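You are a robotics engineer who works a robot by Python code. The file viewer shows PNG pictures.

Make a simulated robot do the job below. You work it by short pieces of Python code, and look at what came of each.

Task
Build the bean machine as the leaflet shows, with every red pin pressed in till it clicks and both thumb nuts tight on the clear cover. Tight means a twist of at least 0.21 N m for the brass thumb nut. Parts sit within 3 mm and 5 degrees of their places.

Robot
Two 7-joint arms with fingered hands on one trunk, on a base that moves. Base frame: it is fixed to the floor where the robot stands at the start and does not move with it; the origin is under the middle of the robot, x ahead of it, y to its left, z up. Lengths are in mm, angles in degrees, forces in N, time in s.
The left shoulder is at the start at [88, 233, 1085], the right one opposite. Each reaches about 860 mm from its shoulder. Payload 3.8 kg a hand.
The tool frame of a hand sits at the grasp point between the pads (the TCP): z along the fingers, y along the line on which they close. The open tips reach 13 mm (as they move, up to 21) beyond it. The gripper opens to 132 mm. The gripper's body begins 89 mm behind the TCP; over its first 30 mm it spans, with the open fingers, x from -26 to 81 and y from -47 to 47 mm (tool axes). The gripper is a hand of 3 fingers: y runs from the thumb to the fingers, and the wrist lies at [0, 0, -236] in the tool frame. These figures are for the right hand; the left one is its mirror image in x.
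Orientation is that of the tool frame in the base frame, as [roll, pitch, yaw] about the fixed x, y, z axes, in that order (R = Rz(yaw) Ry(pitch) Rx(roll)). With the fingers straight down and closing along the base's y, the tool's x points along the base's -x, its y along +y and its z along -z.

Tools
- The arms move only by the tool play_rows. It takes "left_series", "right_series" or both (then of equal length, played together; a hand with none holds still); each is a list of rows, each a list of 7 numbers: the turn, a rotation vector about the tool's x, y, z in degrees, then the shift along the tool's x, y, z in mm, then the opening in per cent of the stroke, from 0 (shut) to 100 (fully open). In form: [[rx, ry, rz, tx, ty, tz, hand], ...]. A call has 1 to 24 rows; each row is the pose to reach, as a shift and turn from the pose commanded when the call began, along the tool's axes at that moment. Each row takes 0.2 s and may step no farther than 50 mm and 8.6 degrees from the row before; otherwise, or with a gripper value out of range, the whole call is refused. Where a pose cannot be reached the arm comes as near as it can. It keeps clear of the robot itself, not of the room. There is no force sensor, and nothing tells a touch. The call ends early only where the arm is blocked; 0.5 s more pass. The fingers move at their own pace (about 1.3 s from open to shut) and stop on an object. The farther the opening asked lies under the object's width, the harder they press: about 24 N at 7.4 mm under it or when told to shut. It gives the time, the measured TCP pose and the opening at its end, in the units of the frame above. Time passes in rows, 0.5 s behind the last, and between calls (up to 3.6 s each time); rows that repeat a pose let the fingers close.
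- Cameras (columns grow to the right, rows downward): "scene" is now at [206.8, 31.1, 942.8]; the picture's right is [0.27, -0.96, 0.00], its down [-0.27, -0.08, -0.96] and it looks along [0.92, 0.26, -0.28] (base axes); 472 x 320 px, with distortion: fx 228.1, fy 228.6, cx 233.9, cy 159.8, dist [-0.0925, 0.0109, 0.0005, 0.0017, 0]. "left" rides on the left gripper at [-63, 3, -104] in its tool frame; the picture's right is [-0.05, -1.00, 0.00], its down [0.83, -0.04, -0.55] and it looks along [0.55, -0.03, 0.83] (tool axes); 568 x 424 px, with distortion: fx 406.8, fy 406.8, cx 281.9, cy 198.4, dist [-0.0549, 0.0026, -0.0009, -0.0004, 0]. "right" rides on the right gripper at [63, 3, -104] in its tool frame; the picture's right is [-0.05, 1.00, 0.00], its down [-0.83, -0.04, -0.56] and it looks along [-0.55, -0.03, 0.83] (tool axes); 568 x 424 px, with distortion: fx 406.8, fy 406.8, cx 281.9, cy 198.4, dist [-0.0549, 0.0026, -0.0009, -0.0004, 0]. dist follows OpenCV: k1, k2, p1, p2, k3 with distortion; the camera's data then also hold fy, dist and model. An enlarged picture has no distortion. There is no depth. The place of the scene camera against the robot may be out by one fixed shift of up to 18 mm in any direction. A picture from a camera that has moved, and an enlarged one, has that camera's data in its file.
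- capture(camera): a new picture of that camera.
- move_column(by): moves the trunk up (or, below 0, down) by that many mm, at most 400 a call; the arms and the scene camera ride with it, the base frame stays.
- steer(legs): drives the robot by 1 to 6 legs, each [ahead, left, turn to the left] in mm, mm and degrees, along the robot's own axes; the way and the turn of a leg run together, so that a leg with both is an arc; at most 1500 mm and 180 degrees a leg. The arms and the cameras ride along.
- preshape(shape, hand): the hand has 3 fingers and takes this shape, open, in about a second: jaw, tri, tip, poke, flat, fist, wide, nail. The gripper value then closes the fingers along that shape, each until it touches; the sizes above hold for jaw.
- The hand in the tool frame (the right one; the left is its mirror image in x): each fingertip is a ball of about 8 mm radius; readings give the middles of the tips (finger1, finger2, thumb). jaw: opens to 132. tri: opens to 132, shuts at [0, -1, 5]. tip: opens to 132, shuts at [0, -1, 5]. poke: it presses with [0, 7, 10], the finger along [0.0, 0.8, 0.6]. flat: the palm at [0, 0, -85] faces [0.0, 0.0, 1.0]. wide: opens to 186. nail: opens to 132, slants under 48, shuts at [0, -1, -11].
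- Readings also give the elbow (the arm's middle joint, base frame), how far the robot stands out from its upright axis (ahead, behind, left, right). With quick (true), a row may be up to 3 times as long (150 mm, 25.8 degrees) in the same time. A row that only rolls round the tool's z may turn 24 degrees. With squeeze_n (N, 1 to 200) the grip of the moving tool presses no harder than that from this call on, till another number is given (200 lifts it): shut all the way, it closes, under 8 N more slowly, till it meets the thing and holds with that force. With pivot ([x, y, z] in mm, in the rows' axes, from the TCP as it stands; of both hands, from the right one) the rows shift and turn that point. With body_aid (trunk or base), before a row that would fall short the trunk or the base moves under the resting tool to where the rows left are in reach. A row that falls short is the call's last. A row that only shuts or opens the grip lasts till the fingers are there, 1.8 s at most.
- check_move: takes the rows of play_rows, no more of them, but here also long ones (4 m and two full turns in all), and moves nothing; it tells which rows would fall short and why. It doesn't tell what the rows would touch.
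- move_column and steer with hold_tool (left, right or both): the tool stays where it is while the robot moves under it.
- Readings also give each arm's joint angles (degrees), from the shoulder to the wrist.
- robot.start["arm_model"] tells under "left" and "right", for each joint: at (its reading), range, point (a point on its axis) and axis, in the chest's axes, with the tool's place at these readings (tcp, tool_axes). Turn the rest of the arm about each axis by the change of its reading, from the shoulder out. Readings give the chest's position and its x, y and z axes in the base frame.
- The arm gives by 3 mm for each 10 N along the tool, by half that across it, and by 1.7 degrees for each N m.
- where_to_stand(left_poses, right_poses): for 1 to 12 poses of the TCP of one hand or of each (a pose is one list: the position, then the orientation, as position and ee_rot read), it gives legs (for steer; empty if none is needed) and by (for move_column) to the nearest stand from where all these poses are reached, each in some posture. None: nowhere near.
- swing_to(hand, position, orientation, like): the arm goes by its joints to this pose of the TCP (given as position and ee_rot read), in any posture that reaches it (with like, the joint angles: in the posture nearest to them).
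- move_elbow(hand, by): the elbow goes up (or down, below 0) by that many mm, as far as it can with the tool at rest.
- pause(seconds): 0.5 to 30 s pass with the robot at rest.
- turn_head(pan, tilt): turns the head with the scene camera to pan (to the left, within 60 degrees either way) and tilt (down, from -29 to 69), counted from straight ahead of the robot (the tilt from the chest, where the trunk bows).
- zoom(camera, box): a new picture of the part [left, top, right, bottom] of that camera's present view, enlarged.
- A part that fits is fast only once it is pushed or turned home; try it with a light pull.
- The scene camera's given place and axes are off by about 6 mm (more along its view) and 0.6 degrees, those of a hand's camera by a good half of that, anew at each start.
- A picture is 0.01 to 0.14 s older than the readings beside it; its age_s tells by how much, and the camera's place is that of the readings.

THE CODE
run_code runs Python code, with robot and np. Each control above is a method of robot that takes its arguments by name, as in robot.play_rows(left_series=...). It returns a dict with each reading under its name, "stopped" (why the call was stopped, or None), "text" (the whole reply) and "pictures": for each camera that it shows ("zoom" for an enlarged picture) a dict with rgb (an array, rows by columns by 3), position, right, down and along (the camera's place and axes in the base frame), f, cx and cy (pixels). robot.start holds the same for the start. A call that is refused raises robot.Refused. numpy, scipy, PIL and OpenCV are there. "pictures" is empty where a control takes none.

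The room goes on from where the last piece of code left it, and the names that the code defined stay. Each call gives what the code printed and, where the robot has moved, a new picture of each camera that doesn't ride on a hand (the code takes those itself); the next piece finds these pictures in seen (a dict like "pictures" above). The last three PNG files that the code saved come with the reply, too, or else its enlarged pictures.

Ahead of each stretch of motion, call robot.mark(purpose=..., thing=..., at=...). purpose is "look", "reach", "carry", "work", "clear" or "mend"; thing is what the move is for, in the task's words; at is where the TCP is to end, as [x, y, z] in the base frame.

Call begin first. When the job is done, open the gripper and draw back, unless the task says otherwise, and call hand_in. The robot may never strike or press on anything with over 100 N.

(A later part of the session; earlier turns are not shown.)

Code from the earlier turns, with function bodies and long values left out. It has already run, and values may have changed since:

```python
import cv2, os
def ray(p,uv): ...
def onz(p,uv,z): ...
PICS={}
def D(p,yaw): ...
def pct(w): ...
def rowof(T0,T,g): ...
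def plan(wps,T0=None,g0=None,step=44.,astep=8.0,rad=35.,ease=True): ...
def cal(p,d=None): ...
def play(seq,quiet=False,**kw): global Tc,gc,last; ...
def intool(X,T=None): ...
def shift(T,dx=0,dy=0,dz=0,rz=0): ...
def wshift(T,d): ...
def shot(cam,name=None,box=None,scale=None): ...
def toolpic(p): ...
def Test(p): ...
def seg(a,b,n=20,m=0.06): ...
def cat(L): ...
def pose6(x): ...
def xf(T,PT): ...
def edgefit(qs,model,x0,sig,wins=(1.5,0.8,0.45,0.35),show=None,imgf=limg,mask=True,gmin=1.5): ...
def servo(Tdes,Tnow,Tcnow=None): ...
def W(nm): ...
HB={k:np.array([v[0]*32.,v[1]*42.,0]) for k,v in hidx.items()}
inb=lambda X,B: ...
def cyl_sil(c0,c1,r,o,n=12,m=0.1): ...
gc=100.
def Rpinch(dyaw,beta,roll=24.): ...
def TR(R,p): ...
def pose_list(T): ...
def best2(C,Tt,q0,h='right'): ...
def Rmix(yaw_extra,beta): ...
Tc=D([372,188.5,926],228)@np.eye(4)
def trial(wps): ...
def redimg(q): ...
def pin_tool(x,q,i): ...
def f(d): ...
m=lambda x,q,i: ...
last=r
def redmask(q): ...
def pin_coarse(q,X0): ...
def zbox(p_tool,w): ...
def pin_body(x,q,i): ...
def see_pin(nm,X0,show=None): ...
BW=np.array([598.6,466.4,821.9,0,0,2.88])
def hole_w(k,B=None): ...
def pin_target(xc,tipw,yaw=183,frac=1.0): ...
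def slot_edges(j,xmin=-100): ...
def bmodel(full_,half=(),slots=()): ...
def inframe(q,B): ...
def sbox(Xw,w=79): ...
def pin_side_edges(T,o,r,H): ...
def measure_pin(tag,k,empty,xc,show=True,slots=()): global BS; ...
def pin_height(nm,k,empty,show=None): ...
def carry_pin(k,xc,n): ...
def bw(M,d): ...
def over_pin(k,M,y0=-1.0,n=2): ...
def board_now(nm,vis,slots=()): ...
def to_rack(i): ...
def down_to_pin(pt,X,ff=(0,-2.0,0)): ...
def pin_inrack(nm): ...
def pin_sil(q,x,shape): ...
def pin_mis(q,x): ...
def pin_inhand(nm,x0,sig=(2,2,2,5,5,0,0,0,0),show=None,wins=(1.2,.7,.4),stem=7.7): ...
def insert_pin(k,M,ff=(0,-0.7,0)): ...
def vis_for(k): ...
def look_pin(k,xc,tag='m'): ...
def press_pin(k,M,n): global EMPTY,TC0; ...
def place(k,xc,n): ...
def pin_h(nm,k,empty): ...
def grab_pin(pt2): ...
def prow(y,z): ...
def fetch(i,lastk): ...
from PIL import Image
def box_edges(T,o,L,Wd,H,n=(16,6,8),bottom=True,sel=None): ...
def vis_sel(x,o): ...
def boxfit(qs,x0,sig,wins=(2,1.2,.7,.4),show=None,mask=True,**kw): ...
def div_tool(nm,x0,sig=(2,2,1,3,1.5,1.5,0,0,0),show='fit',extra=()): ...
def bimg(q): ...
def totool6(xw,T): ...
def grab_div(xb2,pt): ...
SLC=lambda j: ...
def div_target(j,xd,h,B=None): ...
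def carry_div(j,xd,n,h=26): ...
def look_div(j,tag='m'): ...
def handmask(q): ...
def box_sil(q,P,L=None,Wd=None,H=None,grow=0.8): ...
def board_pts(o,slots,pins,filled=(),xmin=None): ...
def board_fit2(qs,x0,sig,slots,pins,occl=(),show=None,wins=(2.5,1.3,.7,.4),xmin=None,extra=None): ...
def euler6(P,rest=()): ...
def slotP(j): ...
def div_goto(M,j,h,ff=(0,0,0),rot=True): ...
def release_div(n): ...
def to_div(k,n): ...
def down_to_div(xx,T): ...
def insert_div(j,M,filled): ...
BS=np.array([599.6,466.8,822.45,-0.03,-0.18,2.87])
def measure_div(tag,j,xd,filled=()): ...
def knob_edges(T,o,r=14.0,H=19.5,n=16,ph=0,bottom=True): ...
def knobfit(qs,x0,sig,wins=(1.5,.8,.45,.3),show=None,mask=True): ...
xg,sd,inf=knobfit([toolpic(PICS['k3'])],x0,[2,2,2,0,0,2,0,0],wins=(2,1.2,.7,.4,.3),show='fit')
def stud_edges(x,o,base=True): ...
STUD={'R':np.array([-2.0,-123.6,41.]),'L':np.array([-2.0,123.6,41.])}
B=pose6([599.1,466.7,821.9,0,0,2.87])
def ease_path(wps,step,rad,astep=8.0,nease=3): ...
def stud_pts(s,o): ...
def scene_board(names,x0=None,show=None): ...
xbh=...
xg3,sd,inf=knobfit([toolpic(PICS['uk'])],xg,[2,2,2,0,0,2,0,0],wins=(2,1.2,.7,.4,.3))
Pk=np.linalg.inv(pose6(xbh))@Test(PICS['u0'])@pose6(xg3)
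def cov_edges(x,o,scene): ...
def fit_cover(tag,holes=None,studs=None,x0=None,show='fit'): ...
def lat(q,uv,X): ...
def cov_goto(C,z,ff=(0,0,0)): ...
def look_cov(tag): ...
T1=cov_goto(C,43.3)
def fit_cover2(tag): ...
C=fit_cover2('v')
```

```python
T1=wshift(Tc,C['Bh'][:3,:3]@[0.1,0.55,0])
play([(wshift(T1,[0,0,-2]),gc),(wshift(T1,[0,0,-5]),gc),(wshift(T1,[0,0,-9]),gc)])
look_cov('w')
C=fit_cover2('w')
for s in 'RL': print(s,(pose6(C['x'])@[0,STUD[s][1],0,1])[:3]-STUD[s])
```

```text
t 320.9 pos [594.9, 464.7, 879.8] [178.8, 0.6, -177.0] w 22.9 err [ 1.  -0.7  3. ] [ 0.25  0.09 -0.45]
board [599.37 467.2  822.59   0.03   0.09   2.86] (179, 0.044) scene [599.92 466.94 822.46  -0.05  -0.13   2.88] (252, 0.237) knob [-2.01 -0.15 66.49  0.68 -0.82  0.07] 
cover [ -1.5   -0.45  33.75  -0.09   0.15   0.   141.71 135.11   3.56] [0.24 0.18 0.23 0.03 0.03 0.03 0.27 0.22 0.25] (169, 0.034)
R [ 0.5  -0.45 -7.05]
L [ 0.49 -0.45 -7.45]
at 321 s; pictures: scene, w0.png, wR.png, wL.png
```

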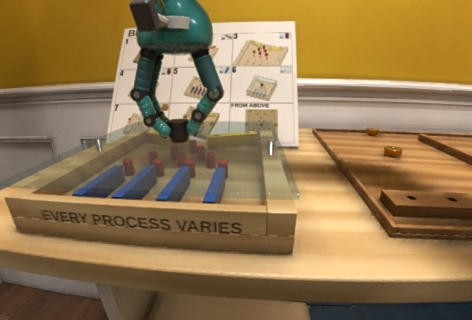

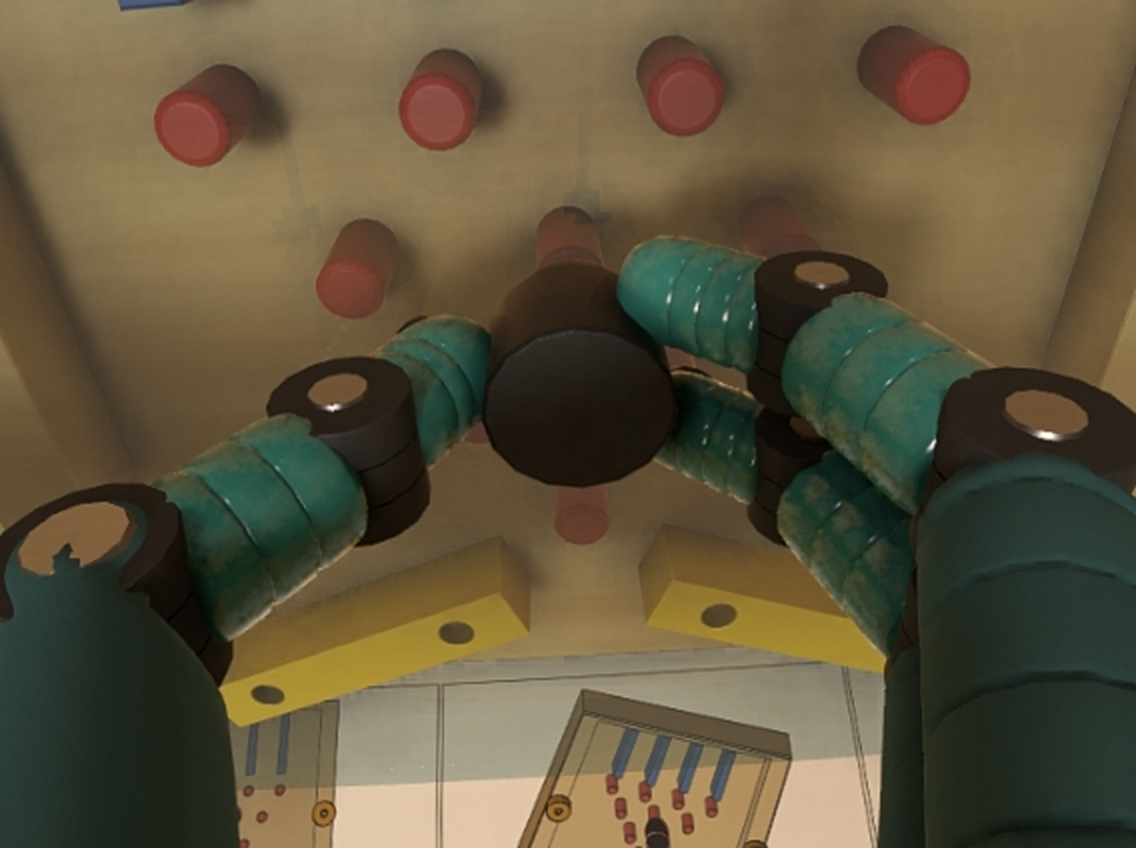

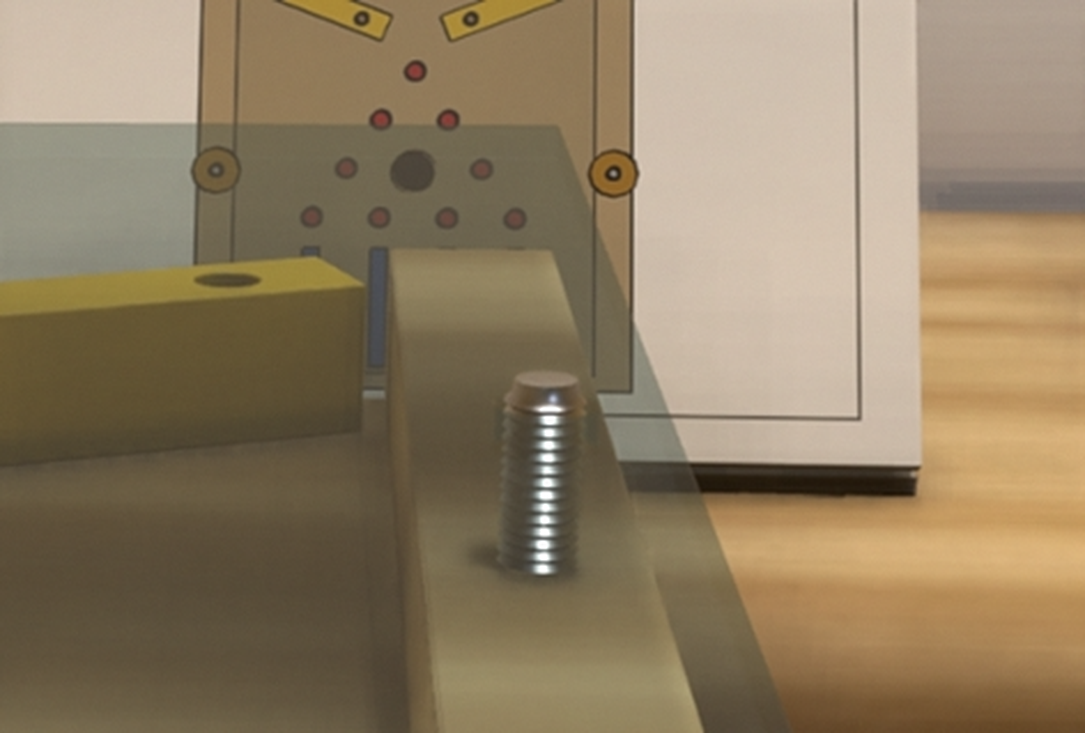

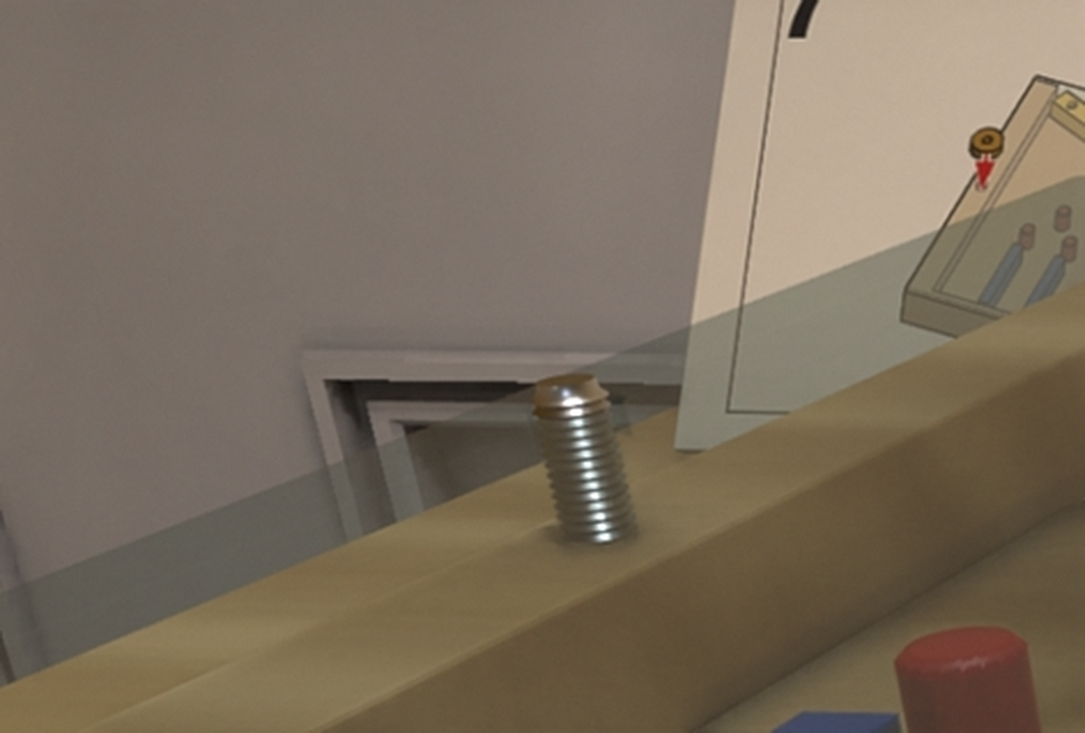

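```python
T1=wshift(Tc,C['Bh'][:3,:3]@[-0.3,0.2,0])
play([(wshift(T1,[0,0,-5]),gc),(wshift(T1,[0,0,-10]),gc),(wshift(T1,[0,0,-13.5]),gc)])
look_cov('x')
C=fit_cover2('x')
shot('scene','xF',[0,110,320,260])
```

```text
t 321.7 pos [592.8, 465.6, 868.1] [178.7, 0.7, -177.0] w 22.9 err [-0.8 -0.   4.8] [ 0.35 -0.01 -0.45]
board [598.77 467.49 822.21   0.03   0.08   2.85] (176, 0.043) scene [599.96 466.87 822.62  -0.03  -0.16   2.86] (222, 0.249) knob [-3.66 -0.36 55.44  0.71 -0.91  0.04] 
cover [ -3.66  -0.24  22.79   0.46   0.56  -0.03 141.98 135.49   4.  ] [0.3  0.28 0.34 0.06 0.04 0.03 0.53 0.3  0.29] (142, 0.036)
at 322 s; pictures: scene, xR.png, xL.png, xF.png
```

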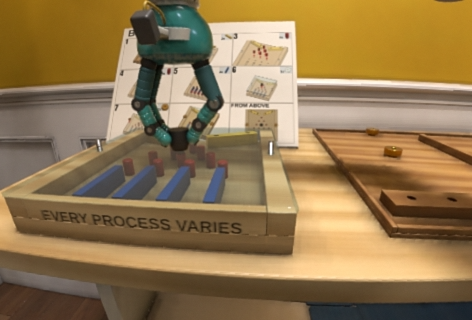

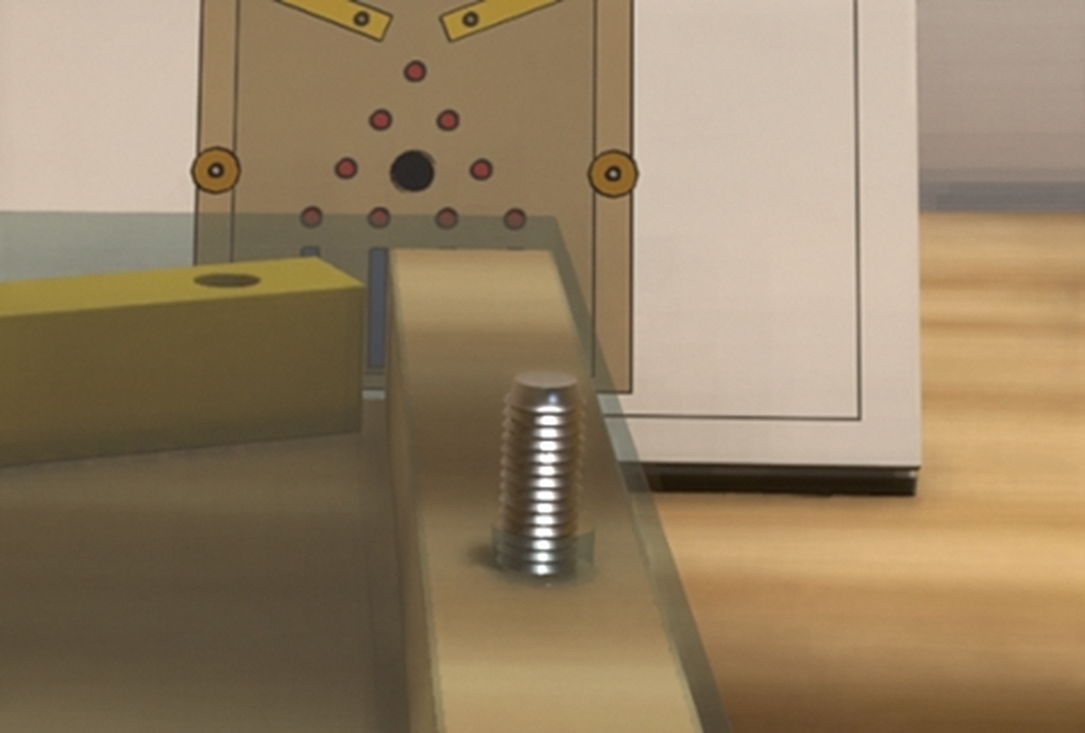

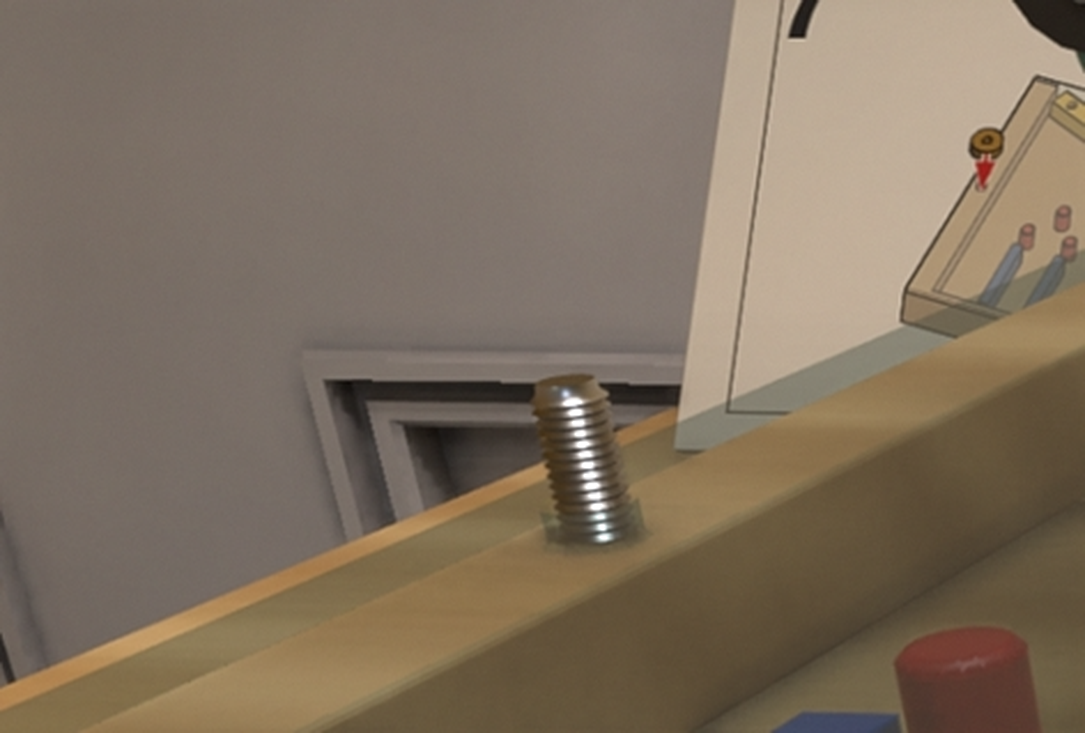

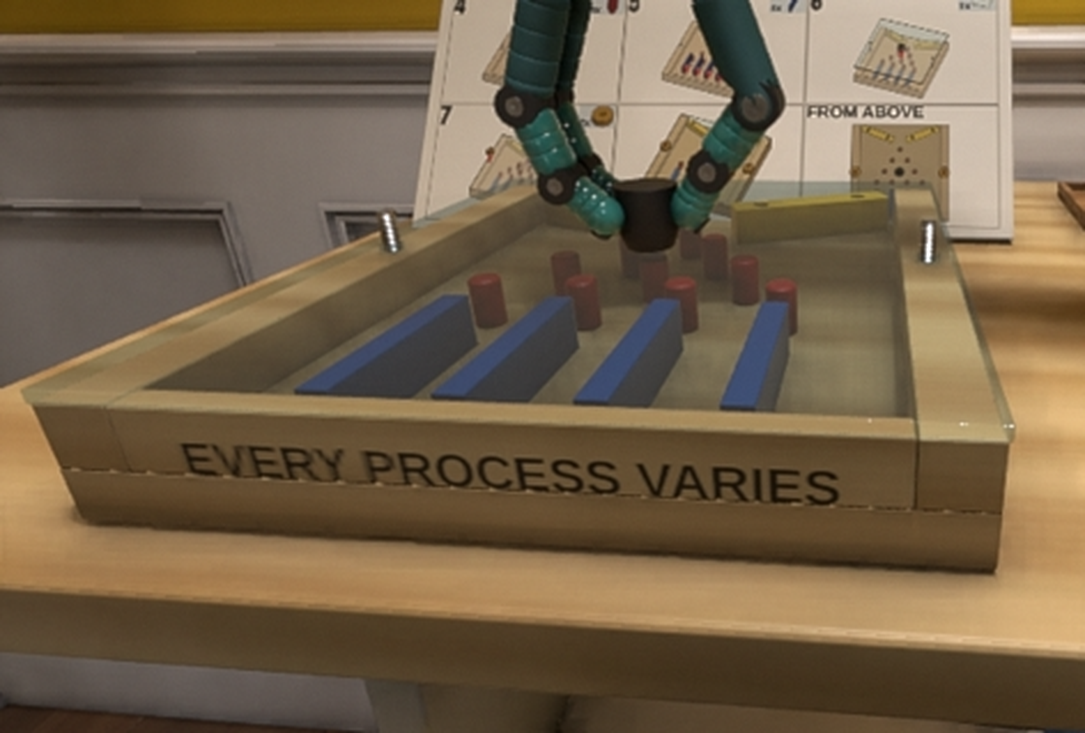

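```python
tiles=[cv2.resize(PICS[n]['rgb'],(568,424)) for n in ['nut1z','nut2z','nut2zD']]
shot('scene','nt',[355,115,420,165]);tiles.append(cv2.resize(PICS['nt']['rgb'],(568,424)))
Image.fromarray(np.vstack([np.hstack(tiles[:2]),np.hstack(tiles[2:])])).save('old.png')
print(onz(W('trayB'),np.array([358,188])/2,823),onz(W('trayB'),np.array([337,709])/2,823),onz(W('trayD'),np.array([383,595])/2,823))
```

```text
[724.08 118.84 823.  ] [888.39  87.51 823.  ] [886.31  86.86 823.  ]
at 322 s; pictures: nt.png, old.png
```

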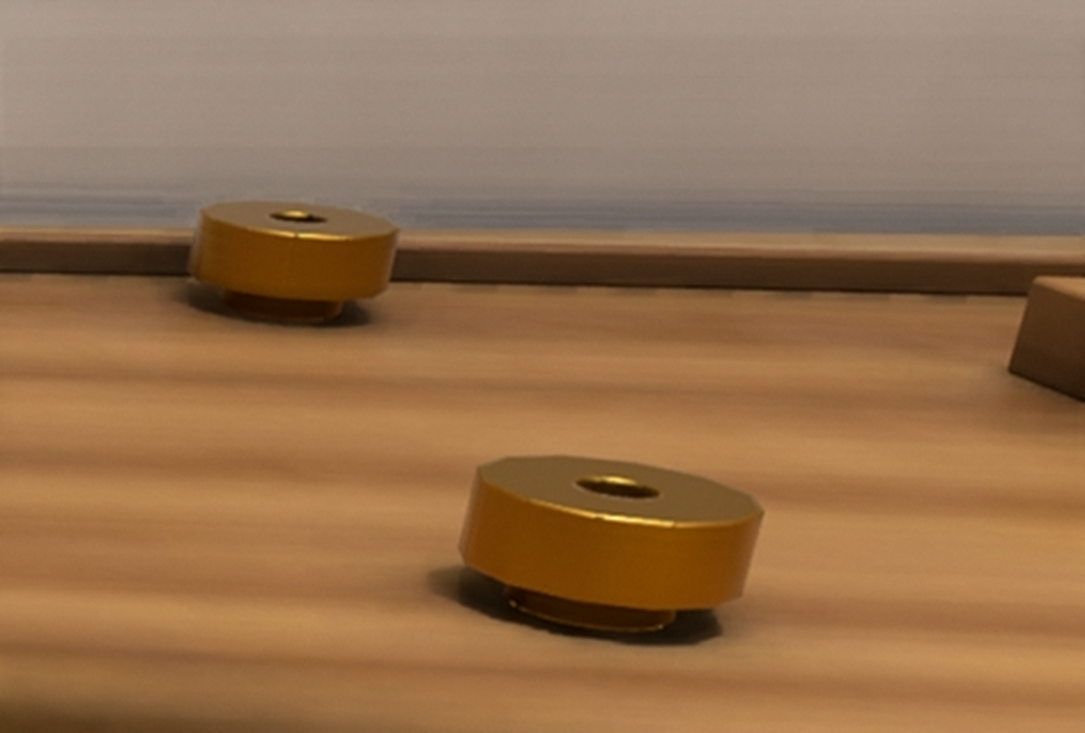

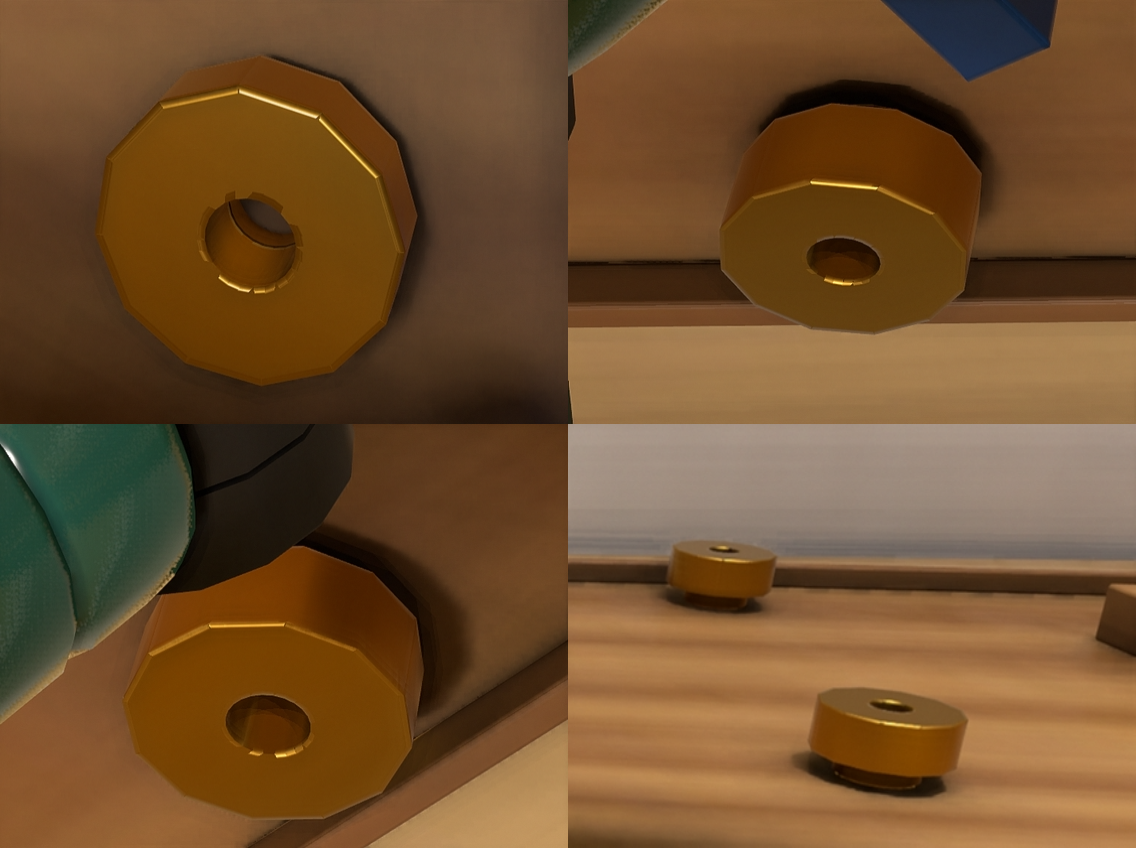

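```python
def nut_edges(T,o,r,H,hole=4.3,n=12,side=False):
    ol=T[:3,:3].T@(o-T[:3,3]);a=np.radians(np.arange(n+1)*360/n);V=np.c_[r*np.cos(a),r*np.sin(a),0*a];E=[]
    for i in range(n):
        m=(V[i]+V[i+1])/2;front=(ol-m)[:2]@m[:2]>0
        if front and (ol-m)[:2]@m[:2]>0.2*np.linalg.norm((ol-m)[:2])*r: E.append(seg(V[i]-[0,0,H],V[i+1]-[0,0,H],5,.12))
        if not front or True: E.append(seg(V[i]-[0,0,.3*(not front)],V[i+1]-[0,0,.3*(not front)],5 if not front else 2,.15))
    return xf(T,cat(E))
def nutfit(qs,x0,sig,wins=(1.5,.8,.45,.3),show=None,mask=True):
    x0=np.array(x0,float);P0=pose6(x0);bases=[xf(np.linalg.inv(P0),nut_edges(P0,q['position'],x0[6],x0[7])) for q in qs]
    def m(x,q,i):
        P,Tn=bases[i];P=P*[x[6]/x0[6],x[6]/x0[6],x[7]/x0[7]];return xf(pose6(x),(P,Tn))
    return edgefit(qs,m,x0,sig,wins=wins,show=show,mask=mask)
def nutfit_multi(qs,x0,sig,phases=(0,7.5,15,22.5),**kw):
    out=[]
    for ph in phases:
        x=np.array(x0,float);x[5]+=ph;r=nutfit(qs,x,sig,**{k:v for k,v in kw.items() if k!='show'});out.append((r[2][1]/max(1,r[2][0])**.5,r))
    r=min(out,key=lambda o:o[0])[1]
    return nutfit(qs,r[0],sig,wins=(.6,.35),show=kw.get('show'),mask=kw.get('mask',True))
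N1,sd,inf=nutfit_multi([W('nut1z'),cal(PICS['nt'])],[724,118.8,823,0,0,0,14.5,10],[2,2,2,0,0,10,1,2],wins=(2.5,1.5,.8,.45),show='fit1');print(N1,sd,inf)
N2,sd,inf=nutfit_multi([W('nut2z'),W('nut2zD'),cal(PICS['nt'])],[887,87.2,N1[2],0,0,0,N1[6],N1[7]],[2,2,1,0,0,10,0,0],wins=(2.5,1.5,.8,.45),show='fit2');print(N2,sd,inf)
for nm,X in(('nut1',N1[:3]),('nut2',N2[:3]),('studR',(B@np.r_[STUD['R'],1])[:3]+[0,0,15]),('studL',(B@np.r_[STUD['L'],1])[:3]+[0,0,15])):
    print(nm,X,robot.check_move(right_series=[rowof(Tc,D([Tc[0,3],Tc[1,3],930],183),30),rowof(Tc,D([X[0],X[1],920],183),30),rowof(Tc,D(X,183),30)])['text'])
```

```text
[724.33 118.5  823.1    0.     0.    -4.54  15.24  11.08] [0.05 0.04 0.1  0.   0.   0.67 0.03 0.13] (110, 0.046)
[886.69  86.31 822.2    0.     0.     5.62  15.24  11.08] [0.07 0.07 0.07 0.   0.   0.8  0.   0.  ] (146, 0.096)
nut1 [724.33 118.5  823.1 ] every row is in reach
right fingertips at the last pose, as now bent (base frame): [[710.0, 134.0, 819.0], [733.0, 137.0, 819.0], [723.0, 101.0, 820.0]]
nut2 [886.69  86.31 822.2 ] every row is in reach
right fingertips at the last pose, as now bent (base frame): [[872.0, 101.0, 818.0], [896.0, 104.0, 818.0], [885.0, 68.0, 819.0]]
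studR [603.29 343.15 877.9 ] every row is in reach
right fingertips at the last pose, as now bent (base frame): [[590.0, 359.0, 876.0], [614.0, 362.0, 876.0], [603.0, 326.0, 877.0]]
studL [590.91 590.04 877.9 ] every row is in reach
right fingertips at the last pose, as now bent (base frame): [[579.0, 606.0, 878.0], [603.0, 609.0, 878.0], [592.0, 573.0, 879.0]]
at 322 s; pictures: scene, fit1.png, fit2.png
```

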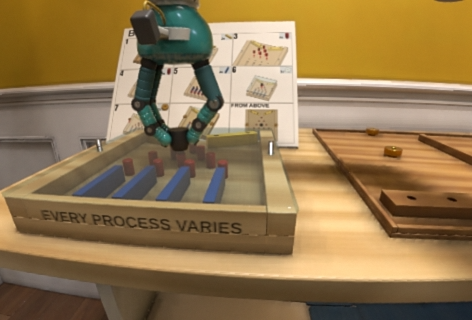

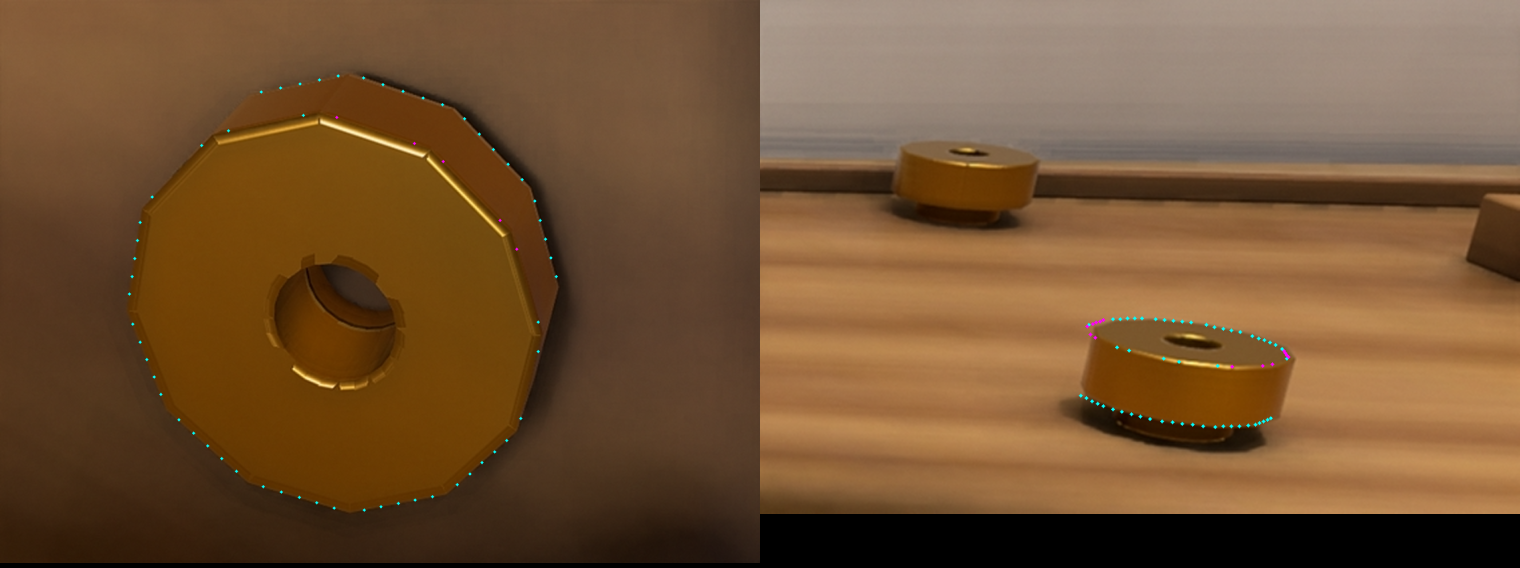

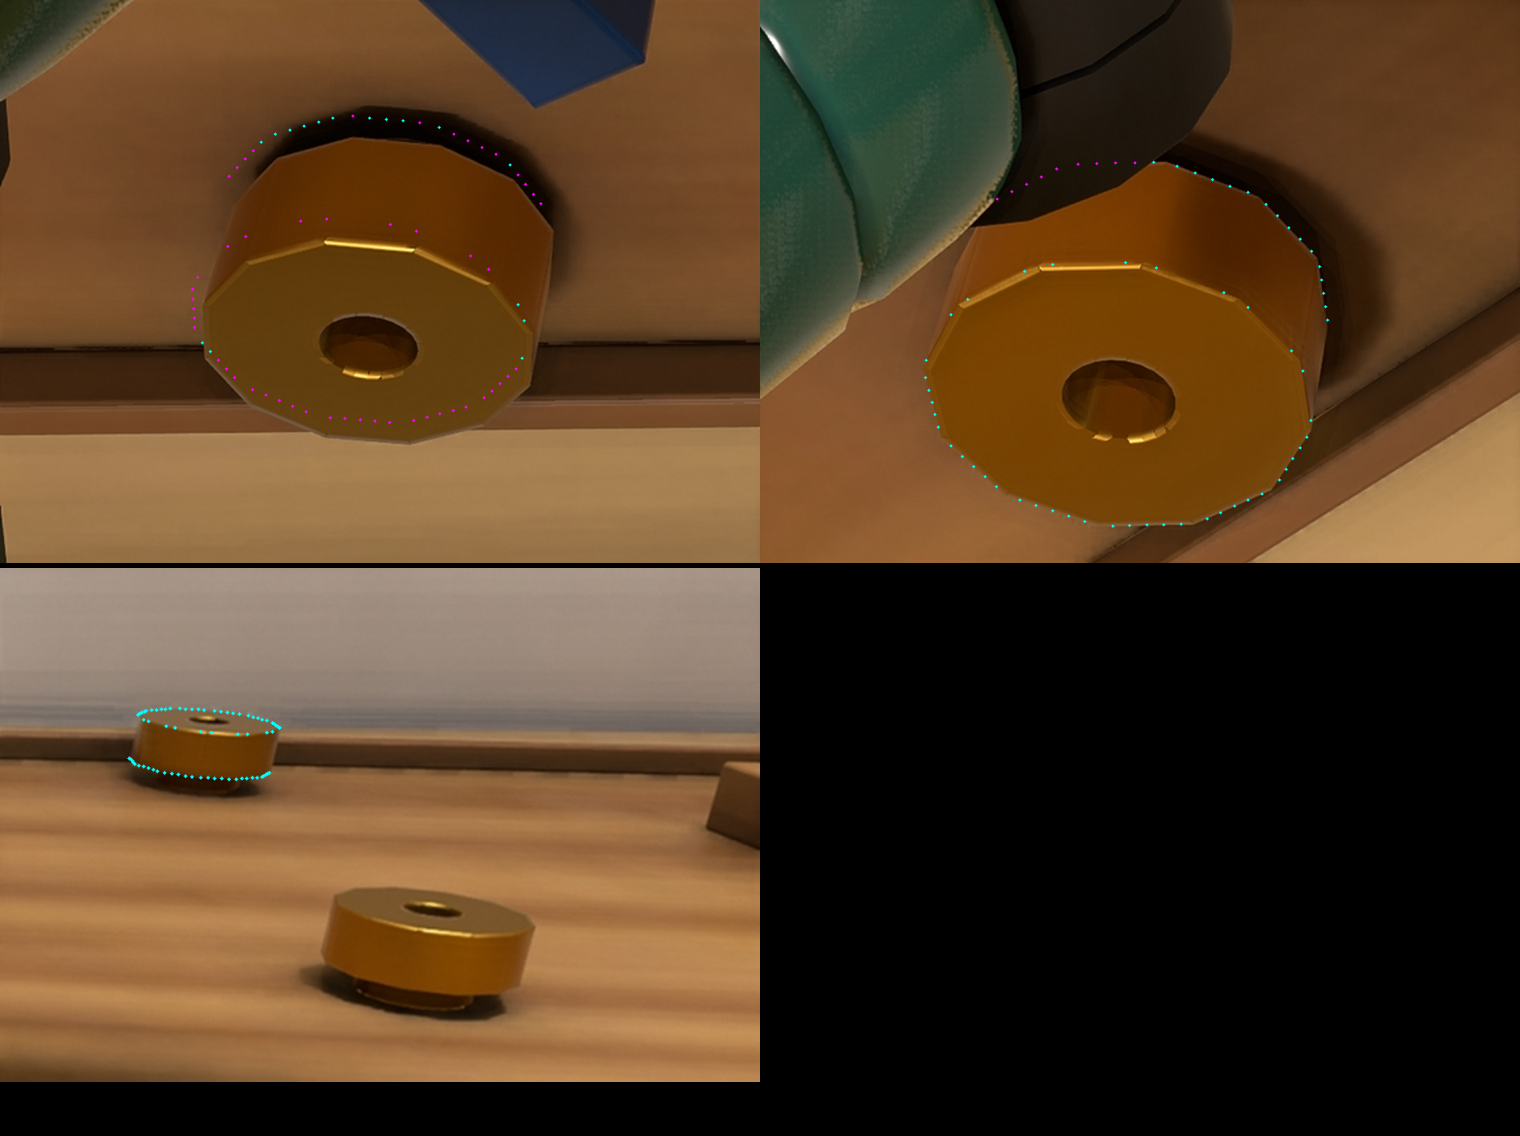

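```python
NR,NHD,NH=15.24,11.08,15.
robot.mark(purpose='clear',thing='clear cover',at=(Tc[:3,3]+[0,0,45]).round().tolist())
T0=wshift(Tc,[0.7,0,1.2])
play([(T0,gc),(T0,pct(38))],squeeze_n=200)
NGRIP=np.array([-2.3,1.6,0.3])
def hover_nut(N,yaw,z=858):
    Th=D([0,0,0],yaw);Th[:3,3]=np.r_[N[:2],z]-Th[:3,:3]@np.r_[NGRIP[:2],0];return Th
Th=wshift(hover_nut(N1,190.8),[1,0.5,-1])
robot.mark(purpose='reach',thing='brass thumb nut 1',at=[722,117,823])
p0=Tc[:3,3].copy()
seq=[(wshift(Tc,[0,0,12]),gc)]
wps=[(D([p0[0],p0[1],905],183),pct(42)),(D([690,200,900],188),None),(wshift(Th,[0,0,18]),None),(Th,None)]
play(seq+plan(wps,T0=seq[0][0],g0=gc,step=46,rad=35))
def see_nut(nm,N,sig=(3,3,.4,0,0,4,0,0),show='fit'):
    shot('right',nm,zbox(intool(N[:3]-[0,0,3]),170));T=Test(PICS[nm])
    x,sd,inf=nutfit([W(nm)],N,sig,wins=(3.5,2.5,1.5,.8,.45,.3),show=show)
    pt=intool(x[:3],T);yw=np.degrees(np.arctan2(T[1,0],T[0,0]));dy=(x[5]+15-yw+15)%30-15
    print(nm,x[:6],inf,'tool',pt,'dyaw',round(dy,1));return x,pt,dy,inf
x,pt,dy,inf=see_nut('a',N1)
shot('scene','q',[0,110,320,260])
```

```text
t 323.2 pos [594.3, 464.1, 866.5] [178.7, 0.7, -177.0] w 38.1 err [-0.  -1.5  2. ] [ 0.35 -0.01 -0.45]
t 325.9 pos [721.2, 115.1, 856.4] [179.6, 0.2, -169.5] w 42.6 err [-2.2 -1.9 -0.6] [ 0.43 -0.12 -0.3 ]
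a [725.11 119.61 822.73   0.     0.    -4.27] (70, 0.018) tool [-5.14  3.33 33.49] dyaw 0.2
at 326 s; pictures: scene, a.png, fit.png, q.png
```

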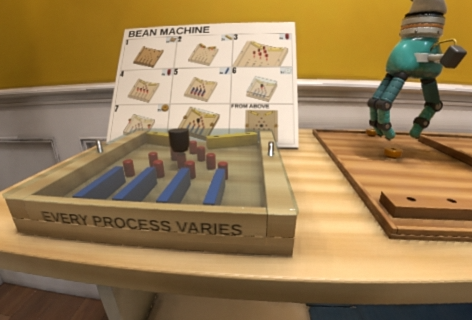

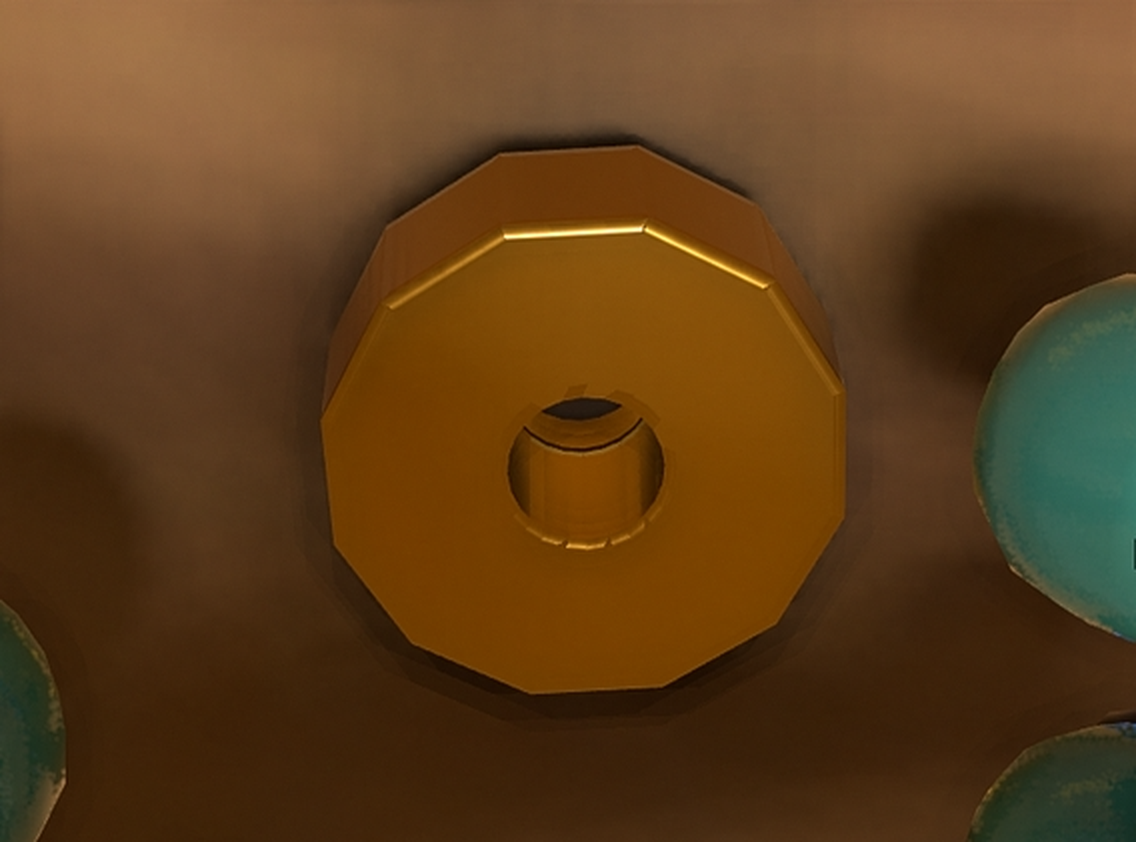

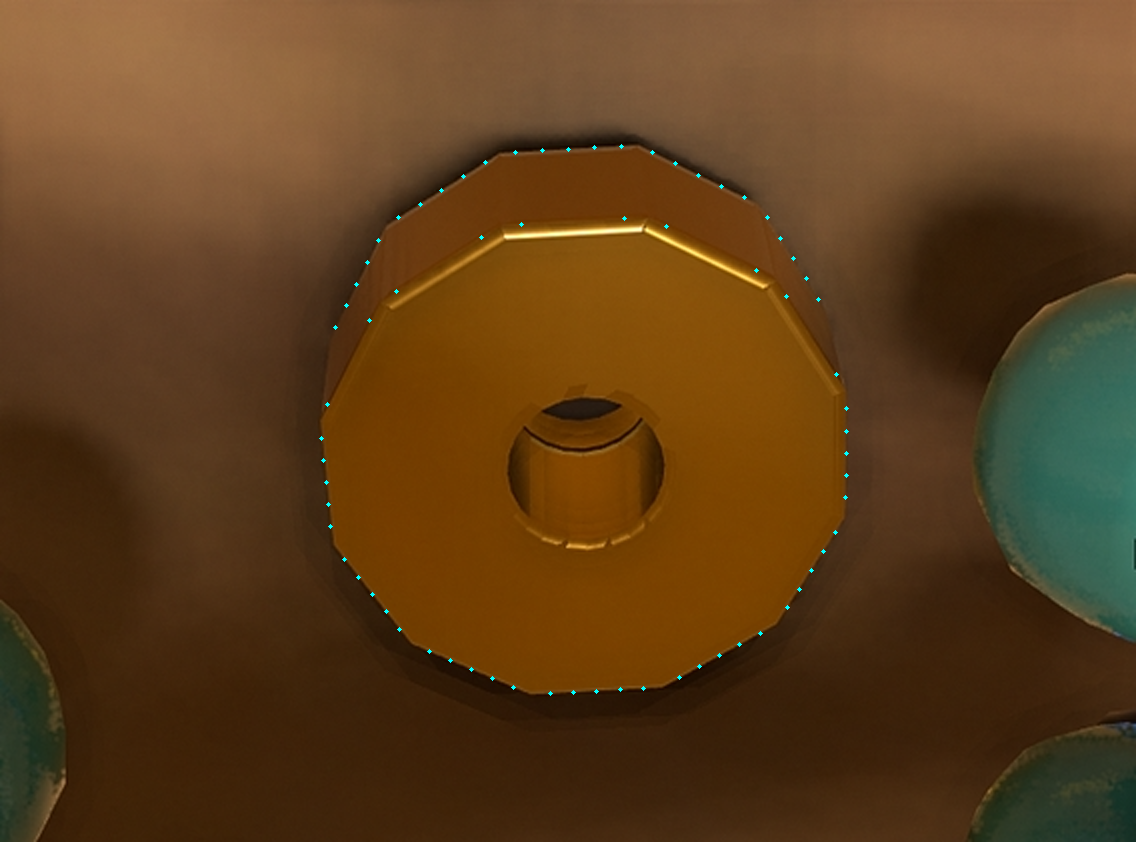

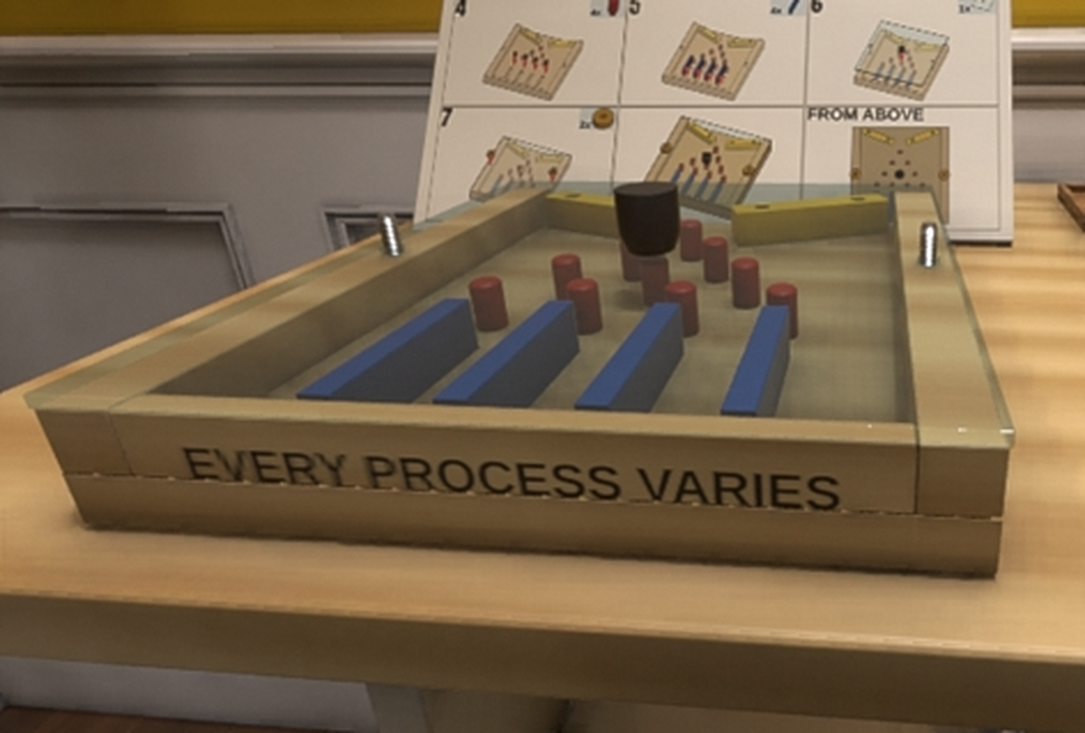

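```python
def down_to_nut(x,pt,dy):
    d=pt-NGRIP-[0,0,0.7]
    play(plan([(shift(Tc,d[0],d[1],15,-dy),None),(shift(Tc,*d,-dy),None)],step=18,rad=8))
    return see_nut('b',x)
x2,pt2,dy2,inf=down_to_nut(x,pt,dy)
shot('scene','q',[360,120,430,170]);print(last['right_fingertips'])
```

```text
t 326.7 pos [722.3, 118.9, 823.8] [179.6, 0.2, -169.6] w 42.6 err [-3.5 -0.3 -0.7] [ 0.43 -0.12 -0.64]
b [725.37 119.88 823.04   0.     0.    -4.41] (65, 0.029) tool [-3.04  0.7   0.99] dyaw 0.1
[[12.0, 28.6, 5.1], [-11.1, 28.8, 5.0], [0.1, -29.3, 3.8]]
at 327 s; pictures: scene, b.png, fit.png, q.png
```

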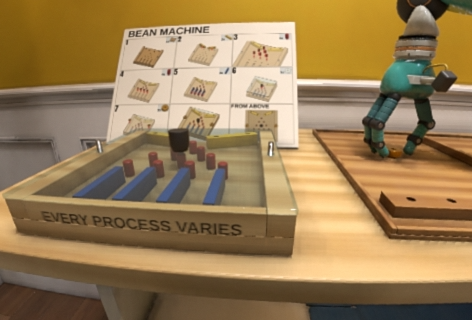

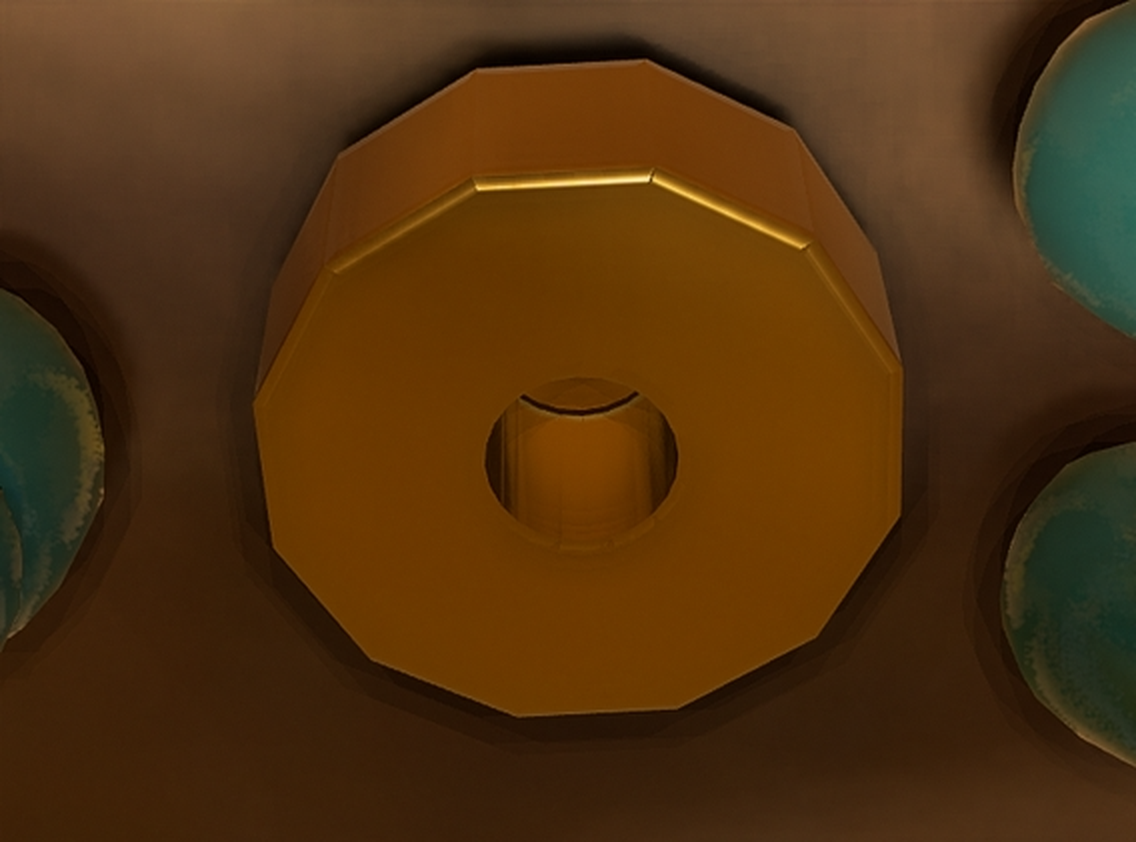

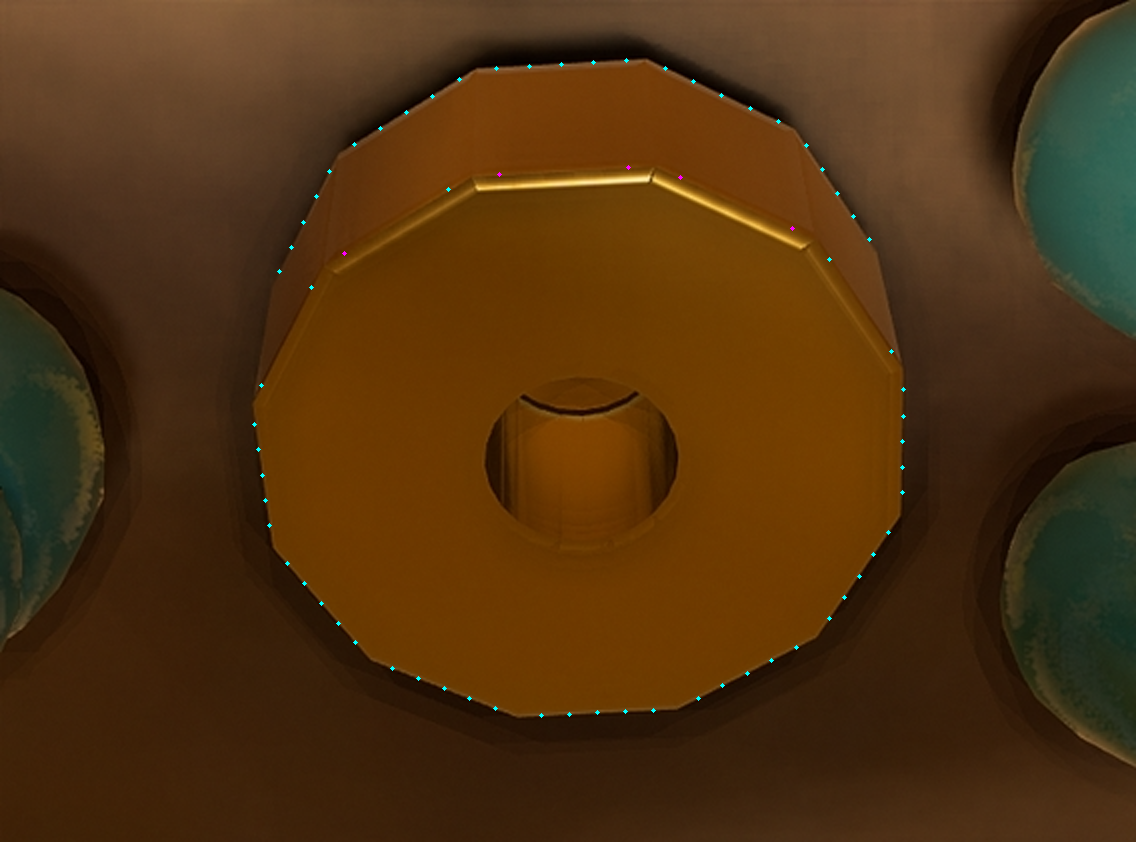

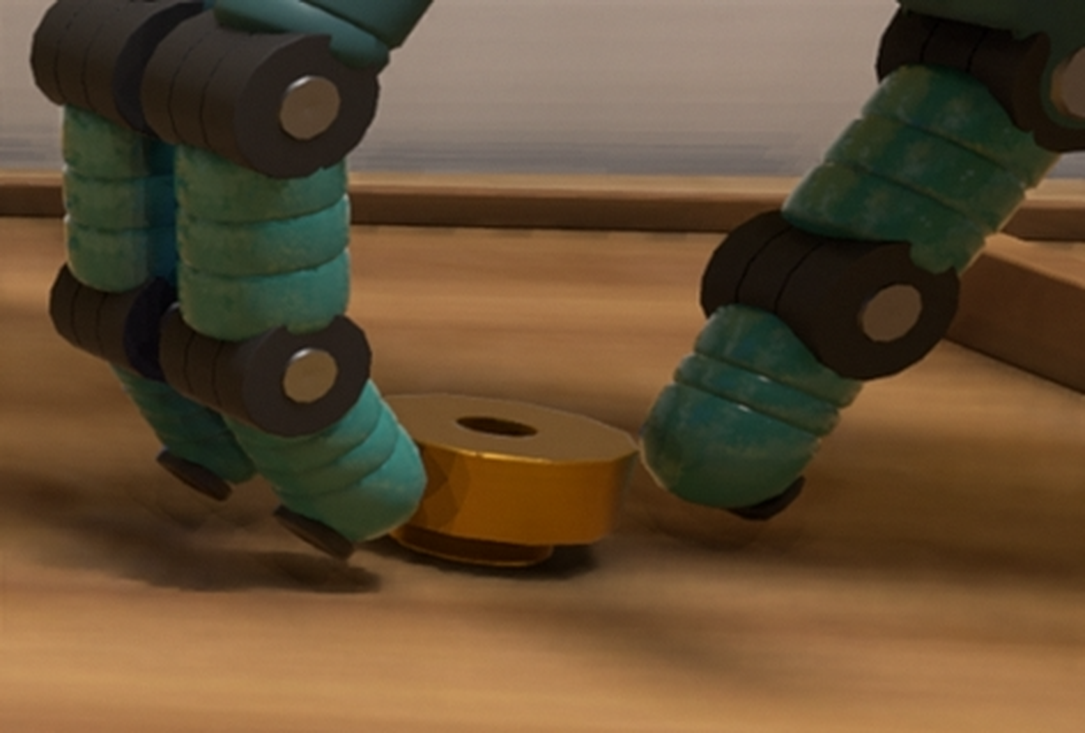

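```python
def nut_tool(nm,x0,sig=(2,2,1.5,4,4,4,0,0),show=None):
    return nutfit([toolpic(PICS[nm])],x0,sig,wins=(2,1.2,.7,.4,.3),show=show)
NBOX=[190,105,375,243]
def grab_nut(x2,pt2):
    d=pt2-[-2.3,1.5,0.0];d=np.sign(d)*np.maximum(0,abs(d)-[0.3,0.2,0.0])
    x0=totool6(x2,Test(PICS['b']));x0[:3]-=d
    T0=shift(Tc,*d)
    play([(T0,pct(36)),(T0,pct(30)),(T0,pct(14))],squeeze_n=10)
    shot('right','c',NBOX)
    xn,sd,inf=nut_tool('c',x0,show='fit');print('gripped',xn[:6],sd[:6],inf,last['right_fingertips'])
    return xn
xn=grab_nut(x2,pt2)
```

```text
t 328.6 pos [722.6, 118.6, 823.4] [179.6, 0.2, -169.6] w 22.2 err [-3.8 -0.1 -0.1] [ 0.43 -0.12 -0.64]
gripped [  -1.86    1.56   -0.65  179.74   -2.92 -164.97] [0.15 0.09 0.29 0.74 0.48 0.89] (46, 0.049) [[12.4, 20.5, 4.5], [-12.0, 19.2, 4.5], [1.0, -17.8, 4.2]]
at 329 s; pictures: scene, c.png, fit.png
```

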